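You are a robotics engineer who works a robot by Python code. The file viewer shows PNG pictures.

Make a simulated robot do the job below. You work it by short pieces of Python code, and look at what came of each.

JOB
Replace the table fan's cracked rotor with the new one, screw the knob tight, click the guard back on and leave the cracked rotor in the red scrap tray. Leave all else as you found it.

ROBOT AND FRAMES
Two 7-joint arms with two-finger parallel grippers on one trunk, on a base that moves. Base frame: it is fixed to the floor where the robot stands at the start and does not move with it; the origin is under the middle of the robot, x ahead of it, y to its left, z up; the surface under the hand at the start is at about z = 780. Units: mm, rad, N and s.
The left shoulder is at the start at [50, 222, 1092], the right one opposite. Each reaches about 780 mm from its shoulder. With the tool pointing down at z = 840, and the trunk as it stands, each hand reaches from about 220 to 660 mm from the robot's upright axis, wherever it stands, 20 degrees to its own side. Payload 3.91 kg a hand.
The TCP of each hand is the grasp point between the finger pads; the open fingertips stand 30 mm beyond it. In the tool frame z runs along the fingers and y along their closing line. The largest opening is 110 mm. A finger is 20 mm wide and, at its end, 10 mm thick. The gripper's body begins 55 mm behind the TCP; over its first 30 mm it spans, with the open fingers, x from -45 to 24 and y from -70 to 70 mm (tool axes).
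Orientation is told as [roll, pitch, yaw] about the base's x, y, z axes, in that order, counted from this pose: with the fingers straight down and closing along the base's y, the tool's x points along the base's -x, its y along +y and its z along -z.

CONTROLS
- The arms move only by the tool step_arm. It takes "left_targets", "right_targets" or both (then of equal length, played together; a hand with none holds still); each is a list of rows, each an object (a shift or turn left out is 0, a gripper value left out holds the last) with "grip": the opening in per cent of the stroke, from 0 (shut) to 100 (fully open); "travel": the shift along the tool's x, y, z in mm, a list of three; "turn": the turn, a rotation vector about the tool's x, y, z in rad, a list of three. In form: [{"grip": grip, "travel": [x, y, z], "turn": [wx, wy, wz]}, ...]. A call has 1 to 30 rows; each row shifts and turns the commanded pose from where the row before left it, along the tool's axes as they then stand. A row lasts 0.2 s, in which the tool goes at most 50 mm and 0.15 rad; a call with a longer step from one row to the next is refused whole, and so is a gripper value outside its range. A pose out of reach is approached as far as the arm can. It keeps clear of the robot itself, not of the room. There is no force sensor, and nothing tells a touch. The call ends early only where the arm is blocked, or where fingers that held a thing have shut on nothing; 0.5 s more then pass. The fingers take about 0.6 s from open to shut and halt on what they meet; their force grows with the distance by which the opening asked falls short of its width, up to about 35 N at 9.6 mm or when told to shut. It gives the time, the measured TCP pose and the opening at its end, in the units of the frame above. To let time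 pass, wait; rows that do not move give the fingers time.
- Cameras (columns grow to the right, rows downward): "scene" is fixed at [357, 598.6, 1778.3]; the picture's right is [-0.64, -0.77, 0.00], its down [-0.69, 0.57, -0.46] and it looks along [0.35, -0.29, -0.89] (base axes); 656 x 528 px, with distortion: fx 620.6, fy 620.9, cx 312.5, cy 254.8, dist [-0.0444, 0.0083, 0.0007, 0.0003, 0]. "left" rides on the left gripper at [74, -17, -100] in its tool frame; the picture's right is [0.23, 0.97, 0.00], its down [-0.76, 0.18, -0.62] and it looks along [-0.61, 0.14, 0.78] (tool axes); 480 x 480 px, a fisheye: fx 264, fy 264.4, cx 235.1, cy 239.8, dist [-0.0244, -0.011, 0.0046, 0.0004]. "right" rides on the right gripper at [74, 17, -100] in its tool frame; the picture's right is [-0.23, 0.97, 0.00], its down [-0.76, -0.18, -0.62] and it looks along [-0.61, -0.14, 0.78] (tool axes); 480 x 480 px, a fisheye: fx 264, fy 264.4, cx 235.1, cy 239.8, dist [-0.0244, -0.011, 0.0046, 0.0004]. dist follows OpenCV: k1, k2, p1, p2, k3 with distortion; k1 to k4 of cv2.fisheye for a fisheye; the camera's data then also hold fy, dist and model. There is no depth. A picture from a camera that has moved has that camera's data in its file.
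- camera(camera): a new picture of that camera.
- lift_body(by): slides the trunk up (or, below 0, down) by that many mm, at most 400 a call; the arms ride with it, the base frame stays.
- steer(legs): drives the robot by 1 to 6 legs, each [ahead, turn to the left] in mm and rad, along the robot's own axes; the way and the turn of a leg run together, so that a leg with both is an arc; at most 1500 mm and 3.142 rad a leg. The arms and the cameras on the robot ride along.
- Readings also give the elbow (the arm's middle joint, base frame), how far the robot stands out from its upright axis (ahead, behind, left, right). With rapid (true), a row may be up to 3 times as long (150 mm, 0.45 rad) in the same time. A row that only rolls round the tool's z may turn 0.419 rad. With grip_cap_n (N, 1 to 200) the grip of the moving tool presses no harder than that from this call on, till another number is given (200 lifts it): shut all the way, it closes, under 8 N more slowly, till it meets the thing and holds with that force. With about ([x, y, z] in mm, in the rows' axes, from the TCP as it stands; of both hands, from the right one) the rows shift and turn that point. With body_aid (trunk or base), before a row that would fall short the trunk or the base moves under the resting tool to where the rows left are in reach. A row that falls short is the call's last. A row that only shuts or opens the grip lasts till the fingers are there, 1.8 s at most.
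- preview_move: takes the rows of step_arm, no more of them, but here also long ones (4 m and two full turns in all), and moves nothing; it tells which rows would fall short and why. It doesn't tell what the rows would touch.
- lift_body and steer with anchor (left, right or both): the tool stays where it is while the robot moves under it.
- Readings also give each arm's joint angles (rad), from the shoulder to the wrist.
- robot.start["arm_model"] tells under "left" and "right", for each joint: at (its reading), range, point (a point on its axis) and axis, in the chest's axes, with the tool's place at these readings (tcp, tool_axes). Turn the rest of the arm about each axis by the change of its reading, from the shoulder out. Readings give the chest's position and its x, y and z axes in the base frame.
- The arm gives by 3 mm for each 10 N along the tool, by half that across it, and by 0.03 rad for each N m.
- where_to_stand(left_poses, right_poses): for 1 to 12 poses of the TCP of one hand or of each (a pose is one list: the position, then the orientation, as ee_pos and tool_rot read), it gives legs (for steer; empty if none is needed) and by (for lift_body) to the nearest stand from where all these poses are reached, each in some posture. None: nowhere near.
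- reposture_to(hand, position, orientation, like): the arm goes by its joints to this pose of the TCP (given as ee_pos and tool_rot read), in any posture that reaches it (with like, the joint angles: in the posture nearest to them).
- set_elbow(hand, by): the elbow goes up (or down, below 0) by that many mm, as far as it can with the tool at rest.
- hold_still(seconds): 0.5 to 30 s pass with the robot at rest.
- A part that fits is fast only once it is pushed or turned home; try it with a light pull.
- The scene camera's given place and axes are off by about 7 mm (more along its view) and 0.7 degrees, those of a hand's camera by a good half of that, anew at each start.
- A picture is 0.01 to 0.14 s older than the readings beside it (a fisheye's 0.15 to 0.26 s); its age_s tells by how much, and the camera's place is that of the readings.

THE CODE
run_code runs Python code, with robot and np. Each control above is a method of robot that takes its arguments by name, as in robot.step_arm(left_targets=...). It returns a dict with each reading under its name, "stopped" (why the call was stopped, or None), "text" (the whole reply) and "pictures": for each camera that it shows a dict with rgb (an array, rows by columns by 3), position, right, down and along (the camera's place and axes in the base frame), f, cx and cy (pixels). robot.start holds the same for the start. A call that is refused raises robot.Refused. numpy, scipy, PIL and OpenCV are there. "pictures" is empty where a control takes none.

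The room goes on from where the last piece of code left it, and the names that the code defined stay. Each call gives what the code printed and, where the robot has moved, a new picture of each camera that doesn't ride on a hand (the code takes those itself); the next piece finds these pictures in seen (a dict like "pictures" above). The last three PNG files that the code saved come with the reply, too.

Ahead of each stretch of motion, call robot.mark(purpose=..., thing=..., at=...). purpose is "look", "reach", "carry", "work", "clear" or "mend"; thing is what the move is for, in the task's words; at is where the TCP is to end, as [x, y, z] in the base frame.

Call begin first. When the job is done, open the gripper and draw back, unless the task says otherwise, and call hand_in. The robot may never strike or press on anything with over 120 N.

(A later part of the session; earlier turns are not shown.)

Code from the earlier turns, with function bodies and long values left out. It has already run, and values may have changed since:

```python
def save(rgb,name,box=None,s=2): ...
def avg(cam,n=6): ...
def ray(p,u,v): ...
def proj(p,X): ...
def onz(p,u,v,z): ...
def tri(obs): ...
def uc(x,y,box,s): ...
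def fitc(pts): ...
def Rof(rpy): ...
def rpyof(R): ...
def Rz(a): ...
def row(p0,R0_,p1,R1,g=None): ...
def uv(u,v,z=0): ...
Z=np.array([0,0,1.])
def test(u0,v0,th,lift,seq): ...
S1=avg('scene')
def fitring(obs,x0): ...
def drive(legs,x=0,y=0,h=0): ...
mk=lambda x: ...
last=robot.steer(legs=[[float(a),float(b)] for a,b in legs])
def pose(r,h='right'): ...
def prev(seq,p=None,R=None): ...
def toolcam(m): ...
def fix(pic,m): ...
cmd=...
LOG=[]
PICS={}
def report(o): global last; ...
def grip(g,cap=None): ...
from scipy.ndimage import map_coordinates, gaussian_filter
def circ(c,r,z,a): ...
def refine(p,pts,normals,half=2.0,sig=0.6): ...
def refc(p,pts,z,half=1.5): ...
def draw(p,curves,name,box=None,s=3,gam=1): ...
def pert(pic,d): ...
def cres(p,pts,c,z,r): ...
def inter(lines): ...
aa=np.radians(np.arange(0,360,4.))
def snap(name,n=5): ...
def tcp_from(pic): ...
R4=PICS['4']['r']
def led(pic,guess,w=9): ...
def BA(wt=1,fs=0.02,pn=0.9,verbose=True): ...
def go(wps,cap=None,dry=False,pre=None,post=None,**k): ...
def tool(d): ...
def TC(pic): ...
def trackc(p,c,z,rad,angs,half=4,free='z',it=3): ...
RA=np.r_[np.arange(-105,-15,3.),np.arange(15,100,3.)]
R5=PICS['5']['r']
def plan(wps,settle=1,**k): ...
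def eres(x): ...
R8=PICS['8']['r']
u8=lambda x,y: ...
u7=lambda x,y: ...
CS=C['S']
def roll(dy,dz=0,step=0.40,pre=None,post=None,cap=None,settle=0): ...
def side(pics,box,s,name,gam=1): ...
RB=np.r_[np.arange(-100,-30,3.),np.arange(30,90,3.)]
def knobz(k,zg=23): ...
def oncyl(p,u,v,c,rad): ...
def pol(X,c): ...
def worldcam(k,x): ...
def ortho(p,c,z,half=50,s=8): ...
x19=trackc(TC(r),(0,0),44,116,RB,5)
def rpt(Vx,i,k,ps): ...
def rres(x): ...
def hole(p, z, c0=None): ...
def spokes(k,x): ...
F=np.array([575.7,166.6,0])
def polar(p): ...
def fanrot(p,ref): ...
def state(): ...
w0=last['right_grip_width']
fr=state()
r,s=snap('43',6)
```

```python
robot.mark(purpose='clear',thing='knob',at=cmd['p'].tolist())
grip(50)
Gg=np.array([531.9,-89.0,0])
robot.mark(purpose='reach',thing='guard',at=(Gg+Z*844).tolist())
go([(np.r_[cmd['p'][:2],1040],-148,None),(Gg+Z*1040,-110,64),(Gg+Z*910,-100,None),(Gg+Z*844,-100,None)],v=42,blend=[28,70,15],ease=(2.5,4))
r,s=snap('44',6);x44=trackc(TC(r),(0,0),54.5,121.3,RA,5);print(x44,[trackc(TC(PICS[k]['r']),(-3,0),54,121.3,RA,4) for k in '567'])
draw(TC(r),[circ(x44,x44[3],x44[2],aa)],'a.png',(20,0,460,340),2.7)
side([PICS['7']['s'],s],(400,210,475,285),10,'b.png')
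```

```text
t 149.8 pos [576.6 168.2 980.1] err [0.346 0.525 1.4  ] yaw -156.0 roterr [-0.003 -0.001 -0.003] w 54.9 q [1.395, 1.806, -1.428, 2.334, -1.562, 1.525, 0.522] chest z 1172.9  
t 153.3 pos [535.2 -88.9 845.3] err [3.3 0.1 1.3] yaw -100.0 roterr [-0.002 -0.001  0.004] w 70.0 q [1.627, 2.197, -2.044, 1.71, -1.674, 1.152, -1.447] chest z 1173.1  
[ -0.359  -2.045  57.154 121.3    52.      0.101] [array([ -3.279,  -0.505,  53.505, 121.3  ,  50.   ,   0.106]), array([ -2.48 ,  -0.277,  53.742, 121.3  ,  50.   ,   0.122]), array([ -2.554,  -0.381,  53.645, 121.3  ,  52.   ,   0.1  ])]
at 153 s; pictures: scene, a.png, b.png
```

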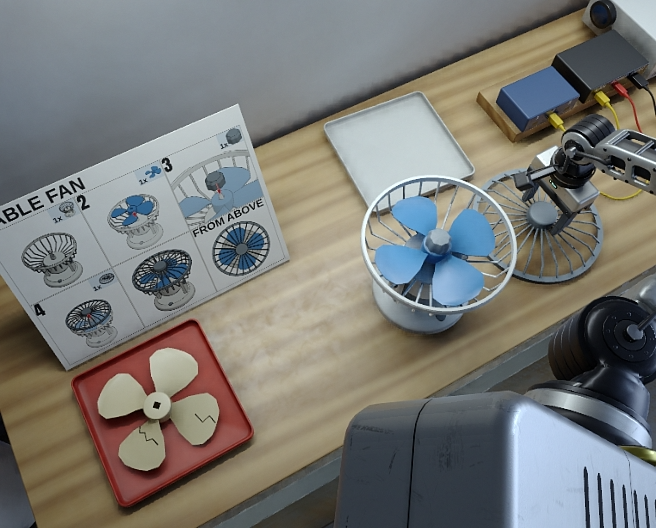

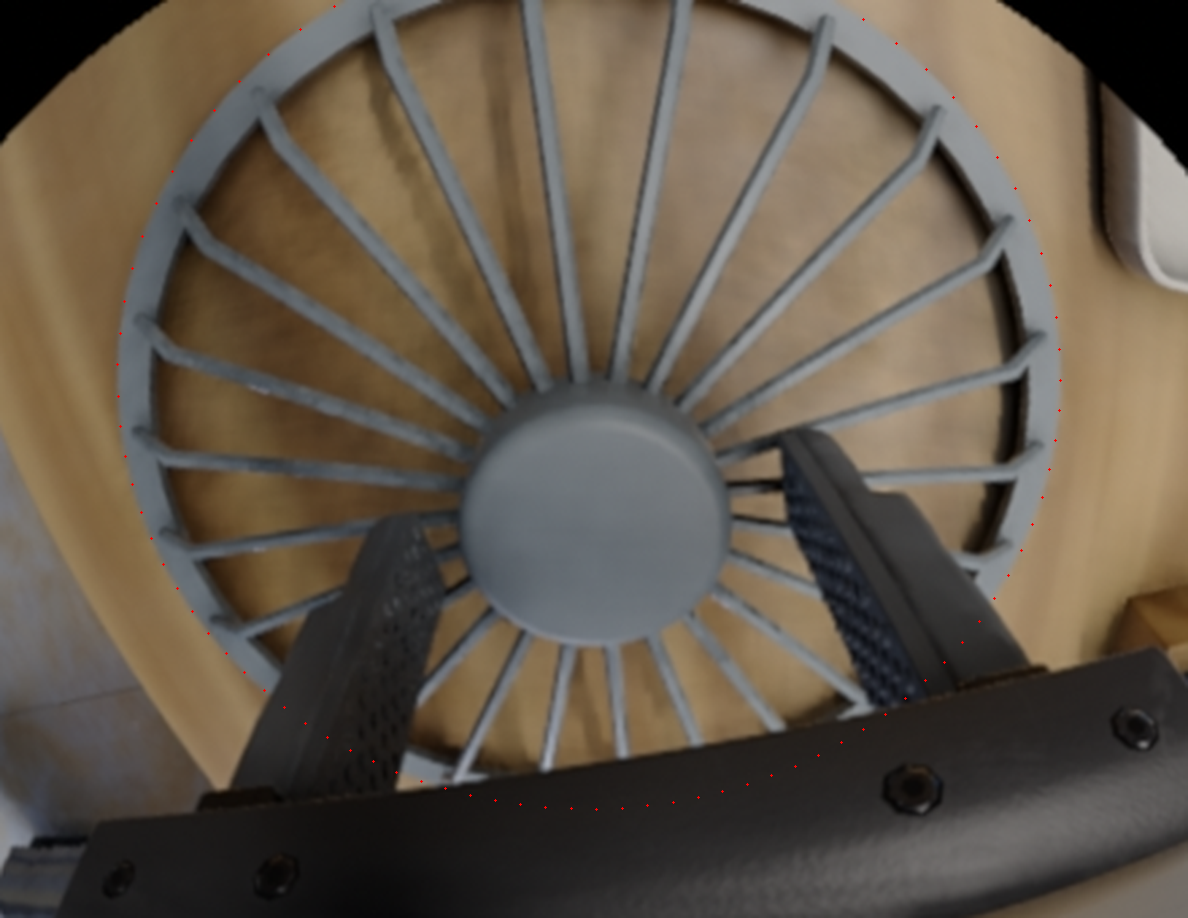

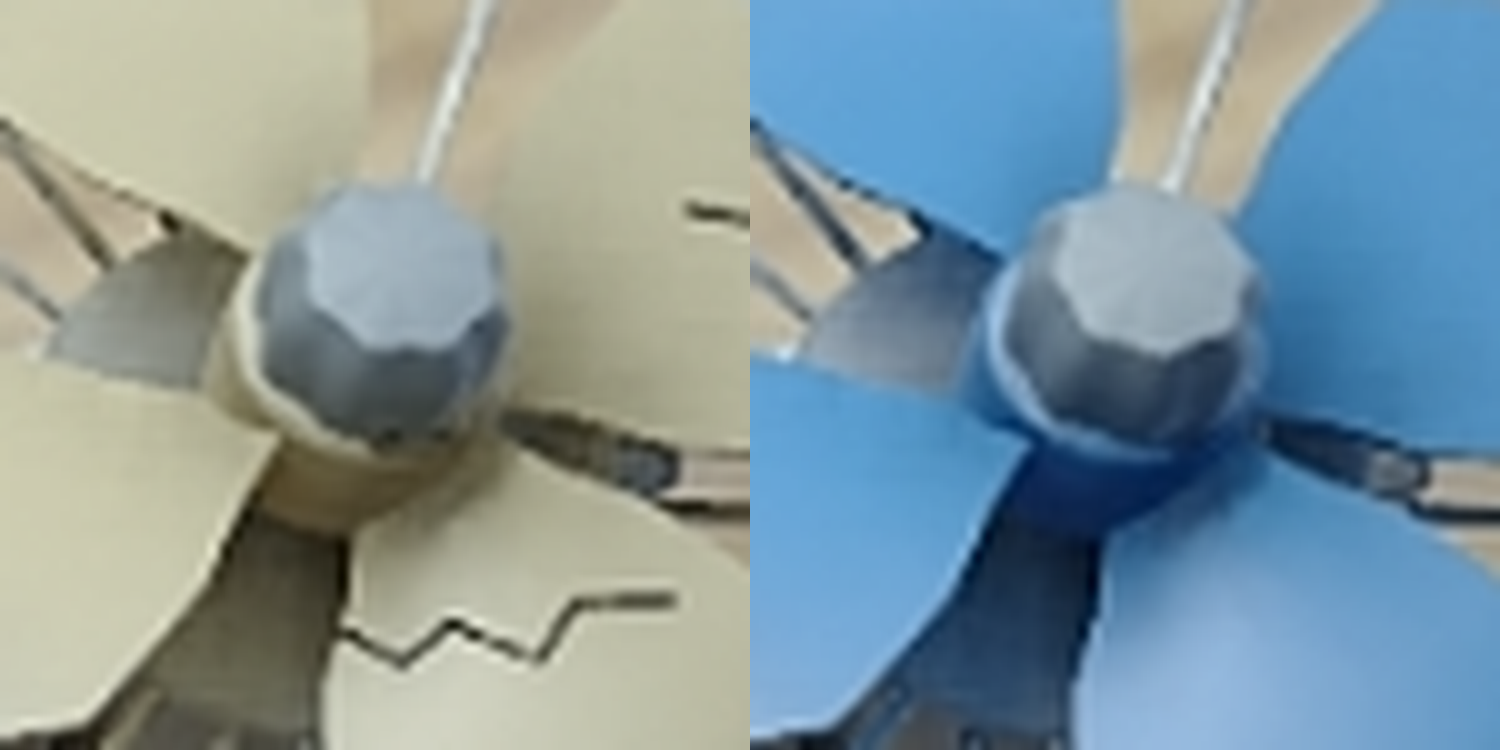

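```python
go([(tool([0,-1.5,3.2]),None,None)],post=0,ease=(.5,.5),settle=0);assert 47<last['right_grip_width']<53
F=np.array([575.6,167.3,0])
robot.mark(purpose='carry',thing='guard',at=(F+Z*1017).tolist())
go([(cmd['p']+np.array([-1,-3,225]),None,None),(F+Z*1069,None,None),(F+Z*1031,None,None)],v=40,blend=[45,25],ease=(2.5,5),settle=2)
r,s=snap('45',8);x45=trackc(TC(r),(0,0),54,121.3,RA,4);print(x45)
draw(TC(r),[circ(x45,x45[3],x45[2],aa)],'a.png',(20,0,460,340),3)
draw(s,[],'b.png',(350,150,540,340),6)
```

```text
t 154.6 pos [532.3 -89.4 842.7] err [ 1.877 -0.66   1.9  ] yaw -100.0 roterr [-0.002  0.001  0.002] w 49.1 q [1.625, 2.199, -2.054, 1.714, -1.677, 1.14, -1.443] chest z 1173.1  
t 158.6 pos [ 575.7  167.5 1033.2] err [0.1 0.2 2.2] yaw -100.0 roterr [-0.002  0.001  0.002] w 49.1 q [1.213, 1.82, -1.052, 2.316, -1.393, 1.641, -0.466] chest z 1171.8  
[ -0.869  -0.175  54.55  121.3    49.      0.097]
at 159 s; pictures: scene, a.png, b.png
```

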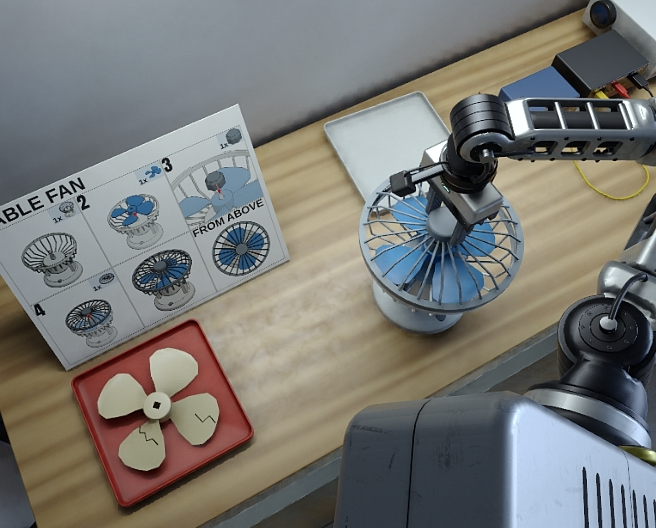

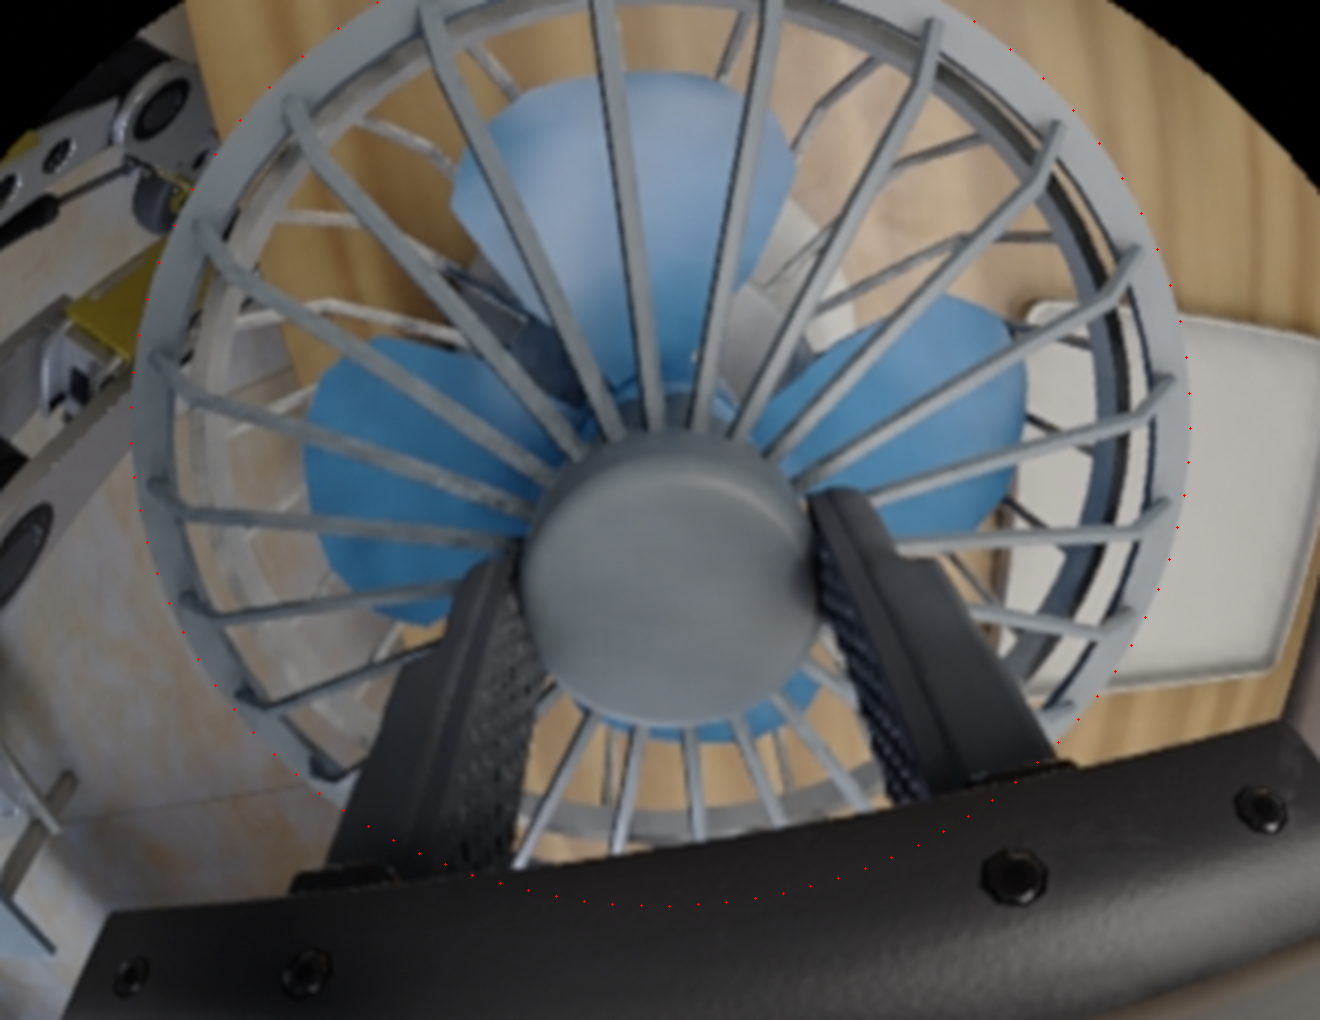

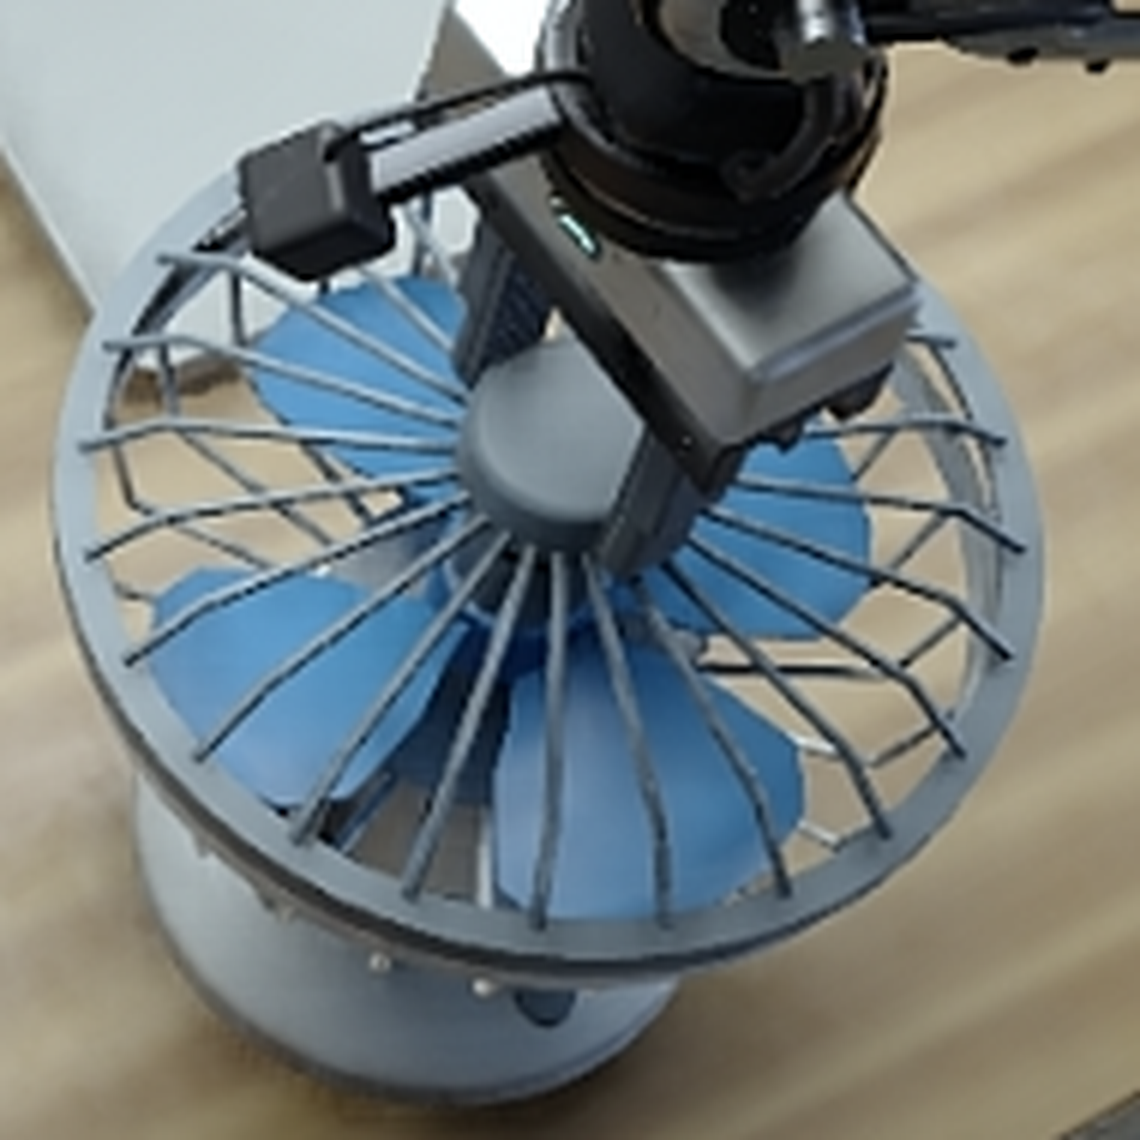

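```python
RI=np.r_[np.arange(-112,-20,1.5),np.arange(30,135,1.5),np.arange(172,205,1.5)]
t8=TC(R8);x8=trackc(t8,(-1.8,-1.6),70,116,RB,3);print(x8)
for dz in (8,10,12): print(dz,trackc(t8,x8,x8[2]+dz,111,RI,3,'r'))
def inner(k,zg,c=(0,0),half=3): return trackc(TC(PICS[k]['r']),c,zg,111,RI,half)
print('8',inner('8',80,x8));print('19',x19,inner('19',55,x19))
i5=inner('5',67.5,(-3.3,-.5));print('seated',i5)
i45=inner('45',83);print('now',i45)
draw(TC(r),[circ(i45,111,i45[2],aa)],'a.png',(20,0,460,340),3)
draw(TC(R5),[circ(i5,111,i5[2],aa)],'b.png',(20,0,460,340),3)
```

```text
[ -1.767  -1.575  69.977 116.     44.      0.106]
8 [ -0.948  -1.549  77.977 109.139 145.      0.179]
10 [ -1.695  -1.698  79.977 110.42  145.      0.118]
12 [ -2.455  -1.849  81.977 111.7   146.      0.193]
8 [ -2.037  -1.766  80.881 111.    145.      0.109]
19 [ -0.71    0.995  45.016 116.     41.      0.106] [ -0.605   1.     55.874 111.    130.      0.107]
seated [ -2.924  -0.519  68.419 111.    116.      0.186]
now [ -0.495  -0.119  84.169 111.    134.      0.21 ]
at 159 s; pictures: a.png, b.png
```

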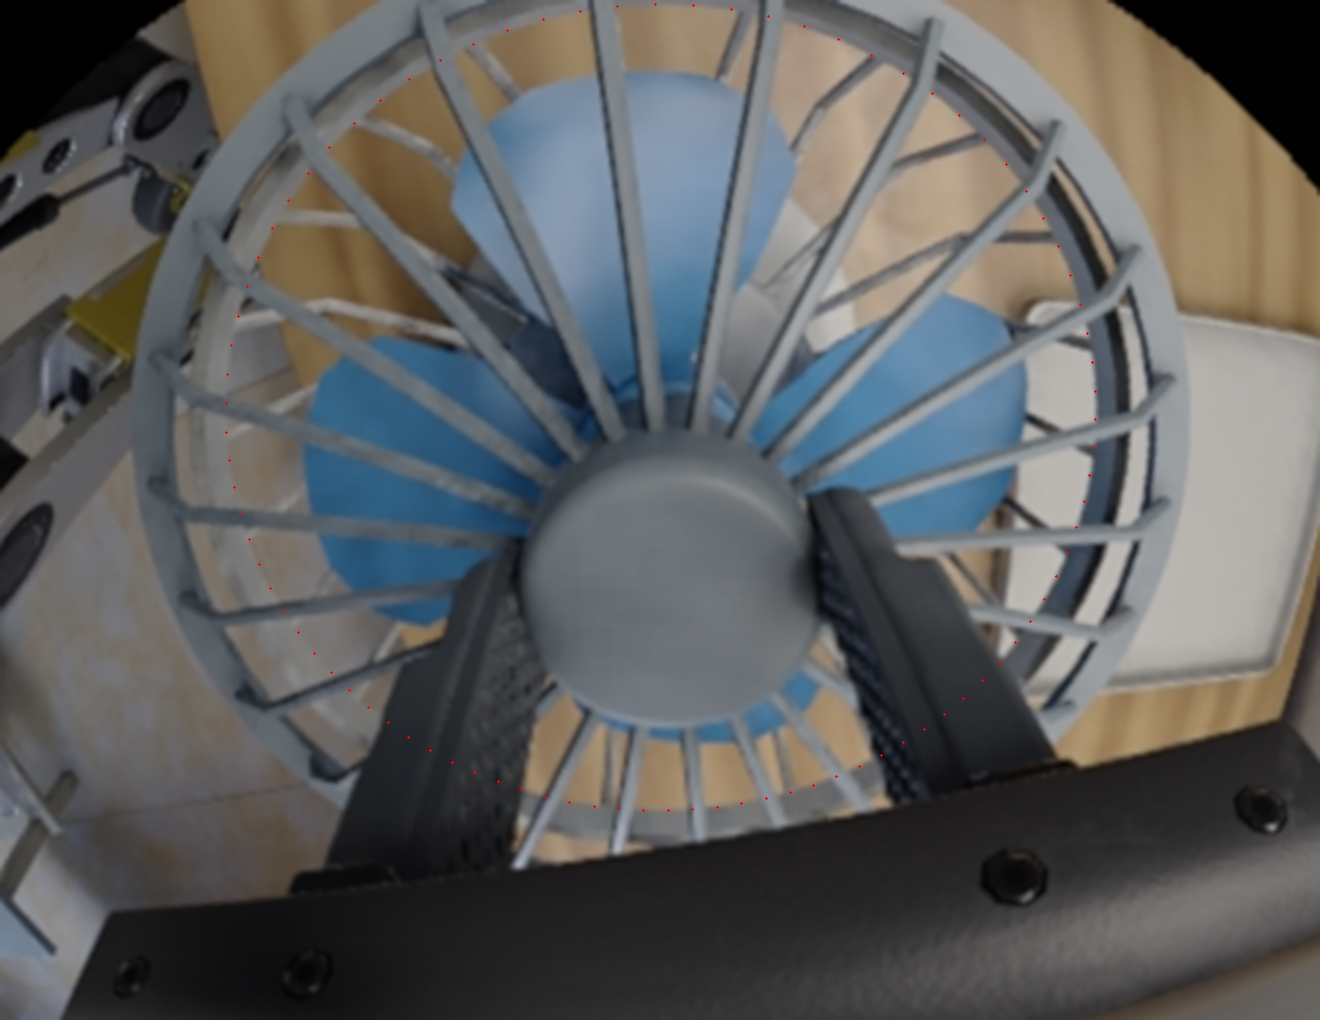

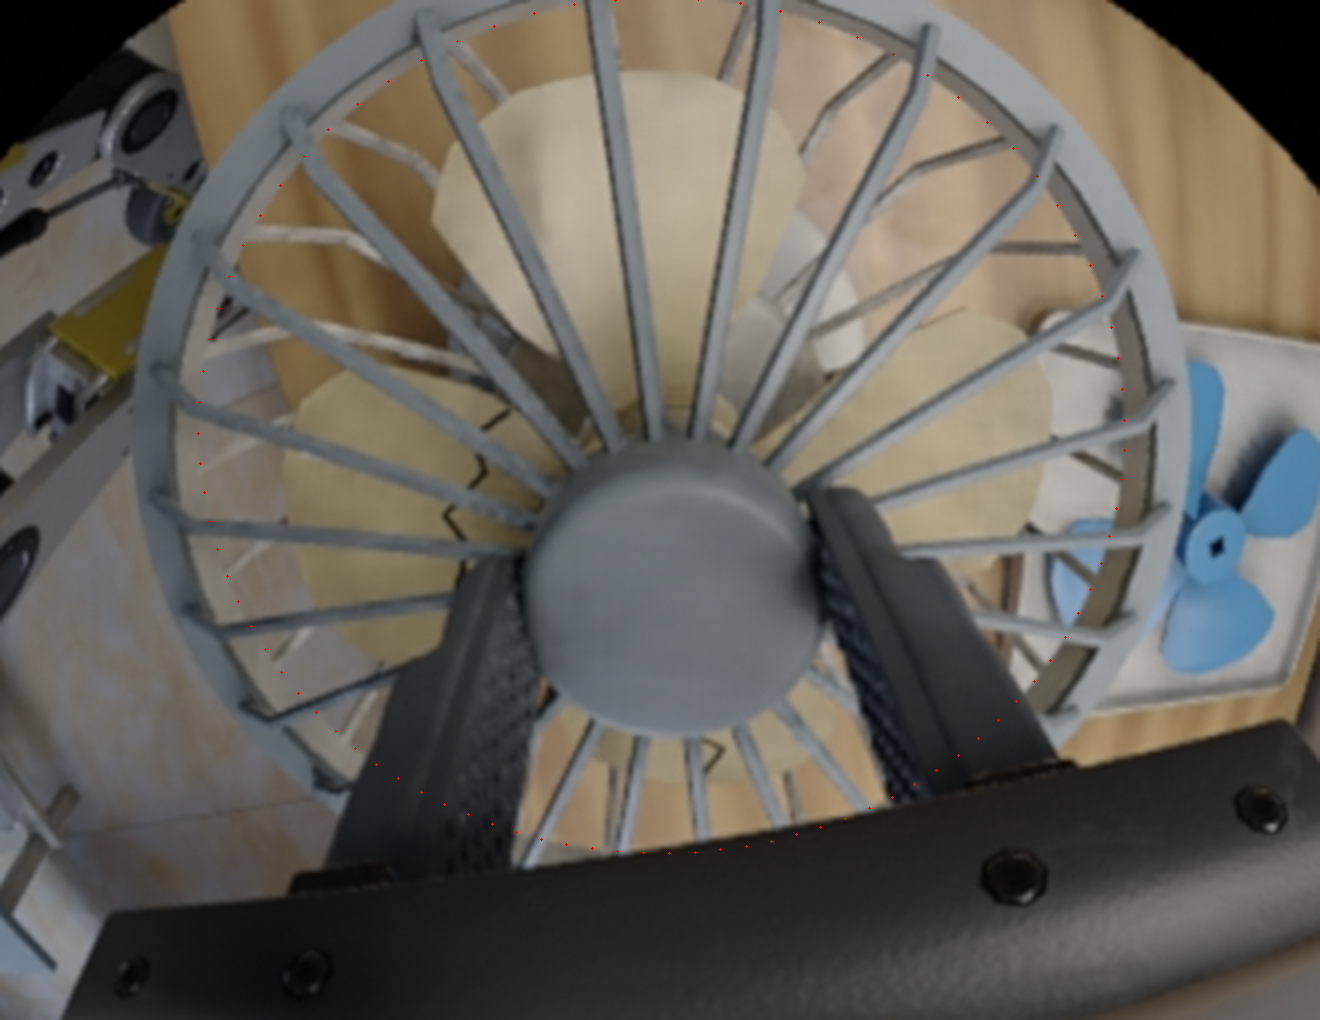

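```python
robot.mark(purpose='work',thing='guard',at=(F+Z*1017).tolist())
go([(cmd['p']-Z*22.5,None,None)],v=4.5,ease=(1,2),settle=1)
r,s=snap('46',8);x46=trackc(TC(r),x45,54,121.3,RA,4);i46=inner('46',last['right_ee_pos'][2]-949.2,x46);print(x46,i46,(i46-x46)[:3])
draw(TC(r),[],'a.png',(20,0,460,340),3)
side([PICS['5']['s'],s],(350,160,530,340),4.4,'b.png')
```

```text
t 160.2 pos [ 576.5  168.4 1018.6] err [ 0.9  1.1 10.1] yaw -100.0 roterr [-0.002  0.001  0.002] w 49.1 q [1.182, 1.826, -1.091, 2.321, -1.431, 1.585, -0.471] chest z 1172.4  
[ -0.875  -0.173  54.549 121.3    50.      0.101] [ -0.803  -0.164  69.351 111.    128.      0.201] [ 0.072  0.009 14.802]
at 160 s; pictures: scene, a.png, b.png
```

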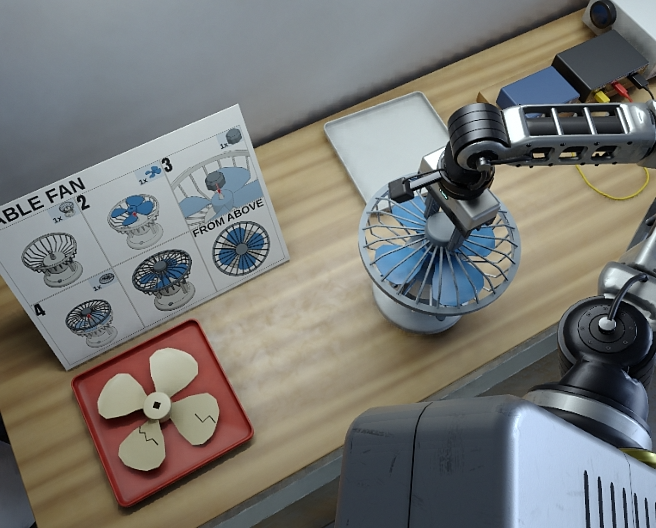

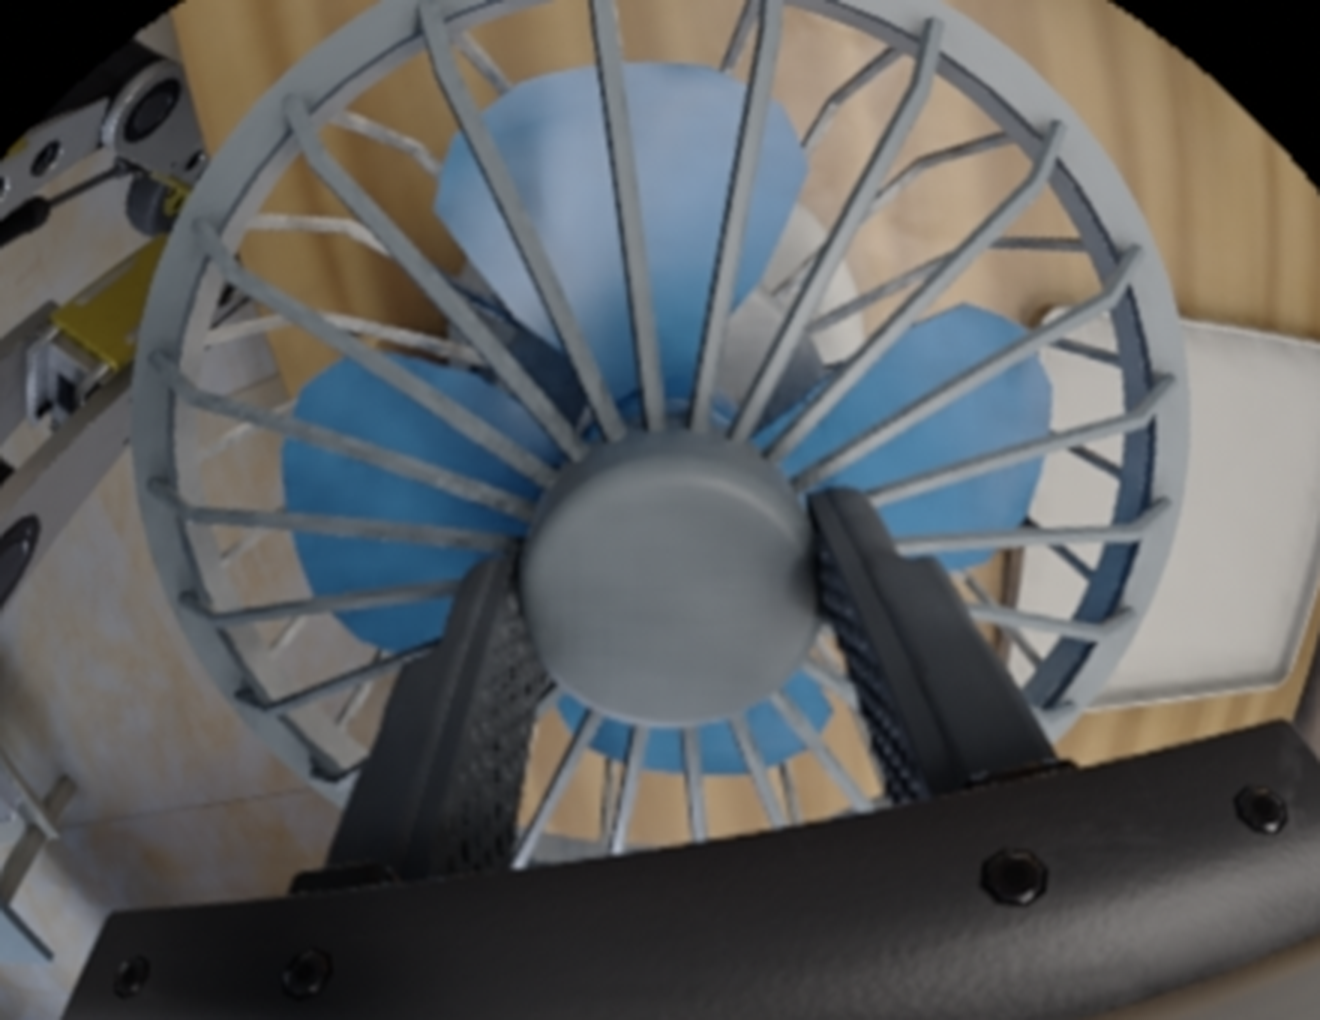

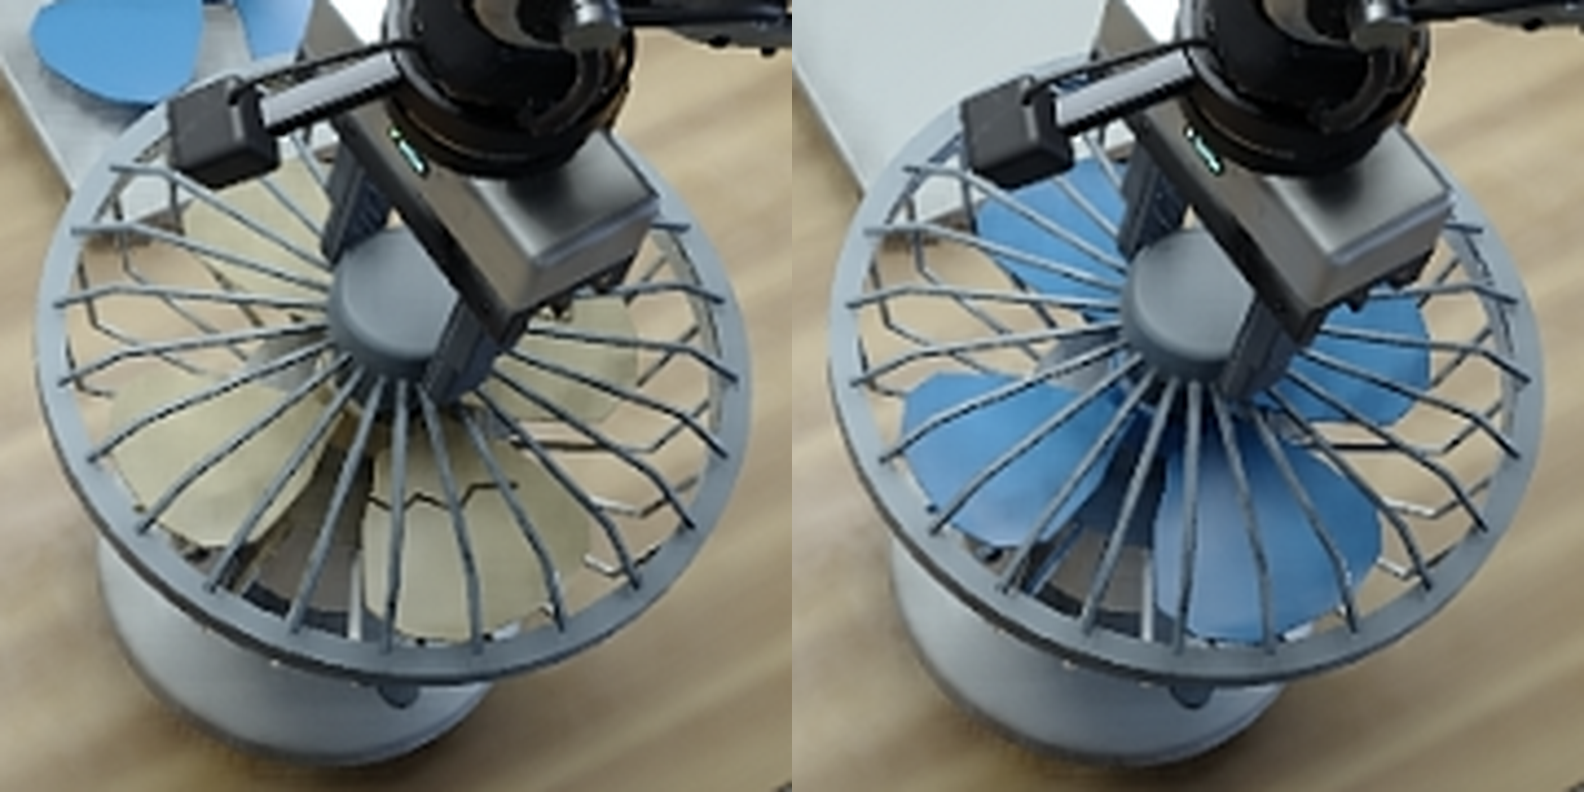

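```python
robot.mark(purpose='work',thing='guard',at=(F+Z*1020).tolist())
go([(np.r_[cmd['p'][:2],1020.0],None,None)],v=5,ease=(.5,2),settle=2)
r,s=snap('47',8);x47=trackc(TC(r),x45,54.5,121.3,RA,4);i47=inner('47',last['right_ee_pos'][2]-949.2,x47);print(x47,i47,(i47-x47)[:3],tcp_from(PICS['47']['r'])[0],tcp_from(PICS['46']['r'])[0])
```

```text
t 161.5 pos [ 576.5  168.4 1018.7] err [ 0.9  1.1 -1.3] yaw -100.0 roterr [-0.002  0.001  0.002] w 49.1 q [1.183, 1.829, -1.086, 2.327, -1.428, 1.587, -0.468] chest z 1172.0  
[ -0.964  -0.213  54.54  121.3    51.      0.104] [ -0.912  -0.144  69.358 111.    124.      0.199] [ 0.052  0.069 14.818] [ 576.85   167.285 1020.115] [ 576.837  167.383 1020.101]
at 162 s; pictures: scene
```

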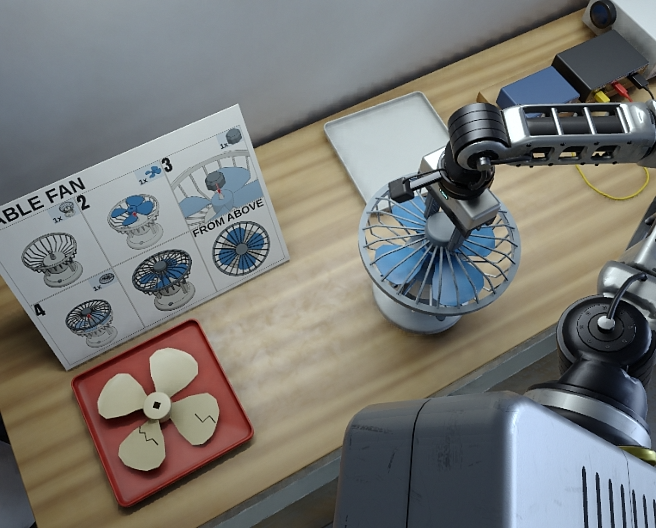

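```python
robot.mark(purpose='clear',thing='guard',at=(F+Z*1020).tolist())
grip(75)
r,s=snap('48',8);x48=trackc(TC(r),x45,56,121.3,RA,4);i48=inner('48',x48[2]+14.8,x48);print(x48,i48,(i48-x48)[:3])
x4=trackc(TC(R4),(-2,2),57.5,121.3,RA,4);print('untouched at start',(inner('4',x4[2]+14.8,x4)-x4)[:3])
```

```text
t 162.1 pos [ 578.1  167.  1021.1] err [ 2.5 -0.3  1.1] yaw -100.0 roterr [-0.001 -0.001  0.002] w 82.3 q [1.187, 1.827, -1.077, 2.321, -1.422, 1.595, -0.473] chest z 1172.2  
[ -0.386  -1.622  57.656 121.3    50.      0.103] [ -0.422  -1.498  72.319 111.    123.      0.3  ] [-0.036  0.124 14.663]
untouched at start [ 0.017  0.071 14.779]
at 162 s; pictures: scene
```

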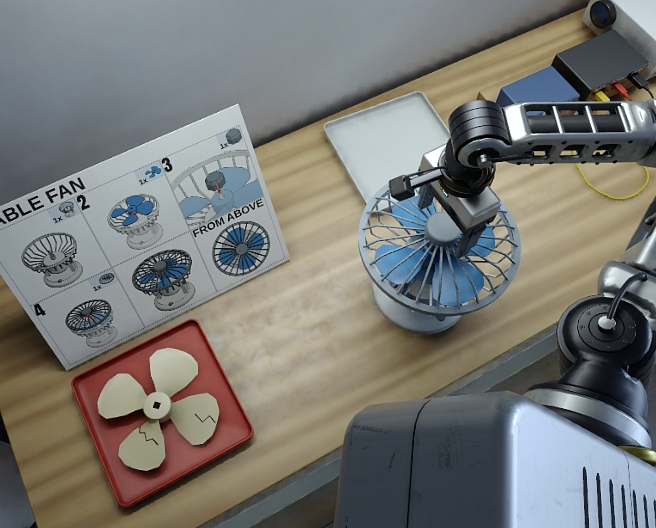

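```python
robot.mark(purpose='clear',thing='guard',at=[560,90,1115])
go([(F+Z*1070,None,90),([560,90,1115],None,100)],v=40,blend=25,ease=(2,2.5))
r,s=snap('49',8)
side([S1,s],(0,0,656,528),1.3,'a.png')
draw(r,[],'b.png',(20,0,460,340),2.7)
```

```text
t 163.7 pos [ 560.4   90.8 1116.1] err [0.4 0.8 1.1] yaw -100.0 roterr [0.003 0.004 0.002] w 109.2 q [1.19, 2.065, -0.822, 2.147, -1.185, 1.805, -0.794] chest z 1172.1
at 164 s; pictures: scene, a.png, b.png
```

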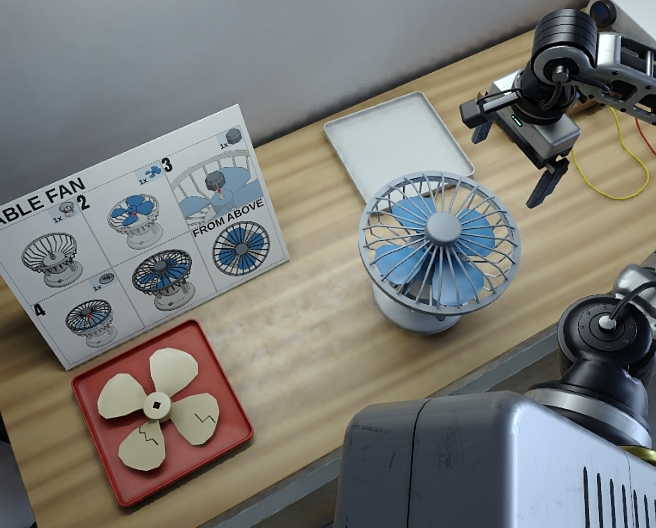

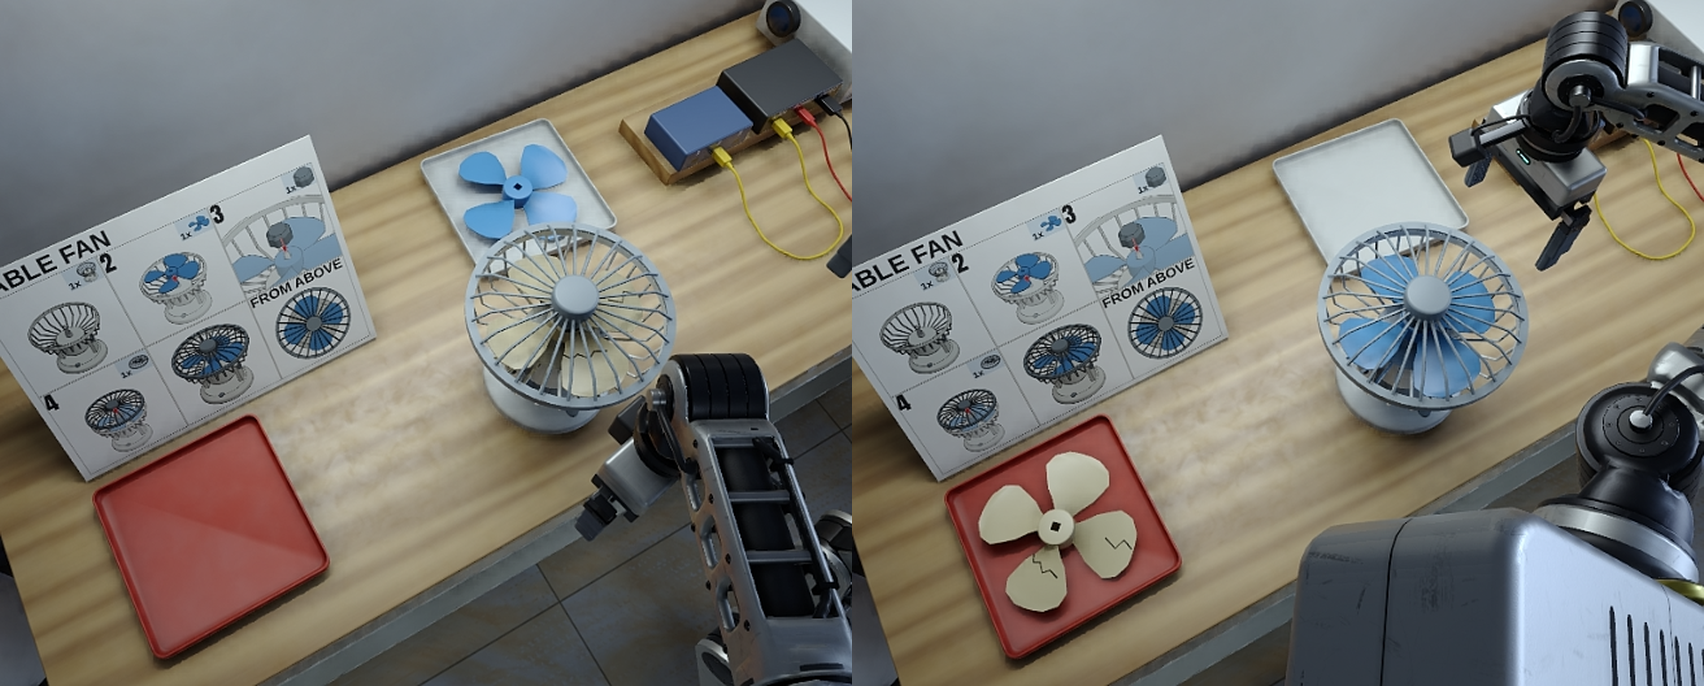

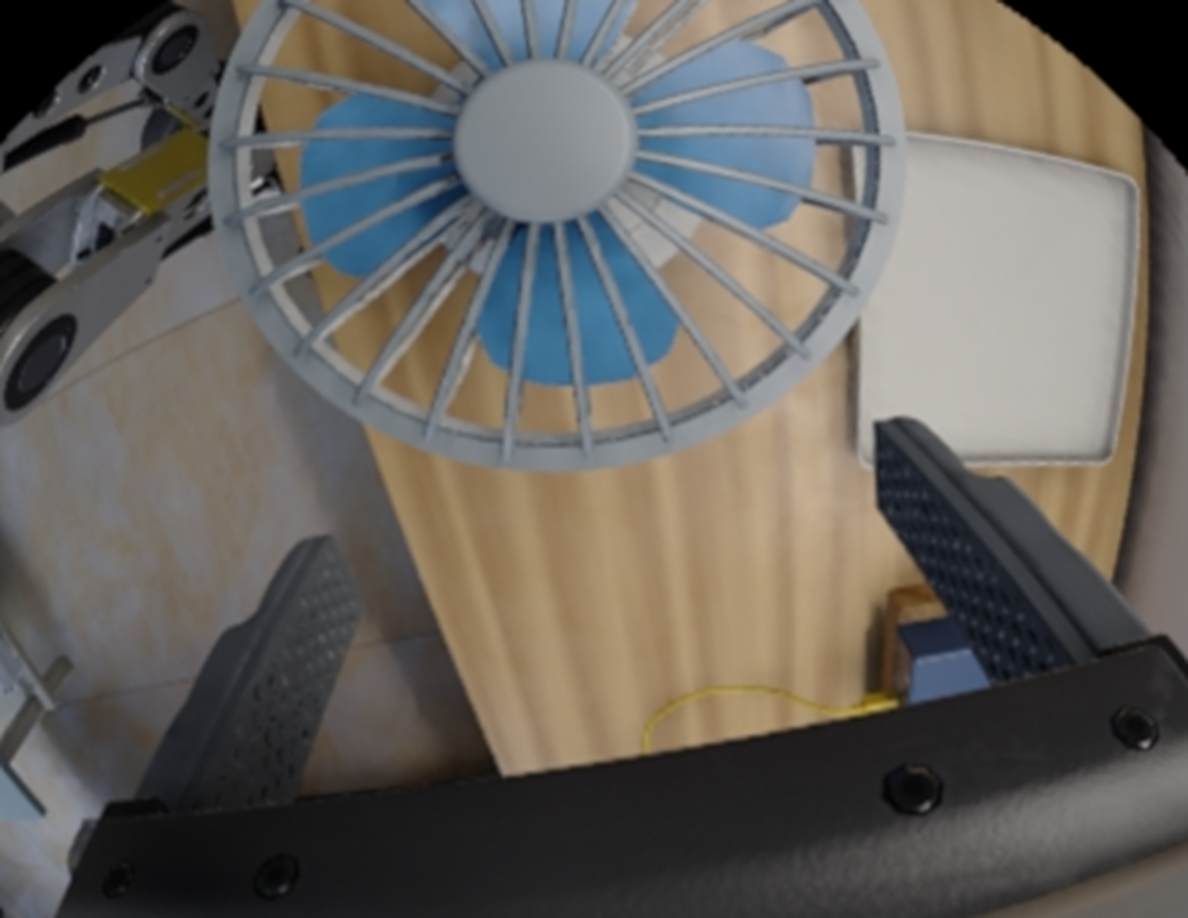

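Request:
hand_in()

```text
Handed in.
```

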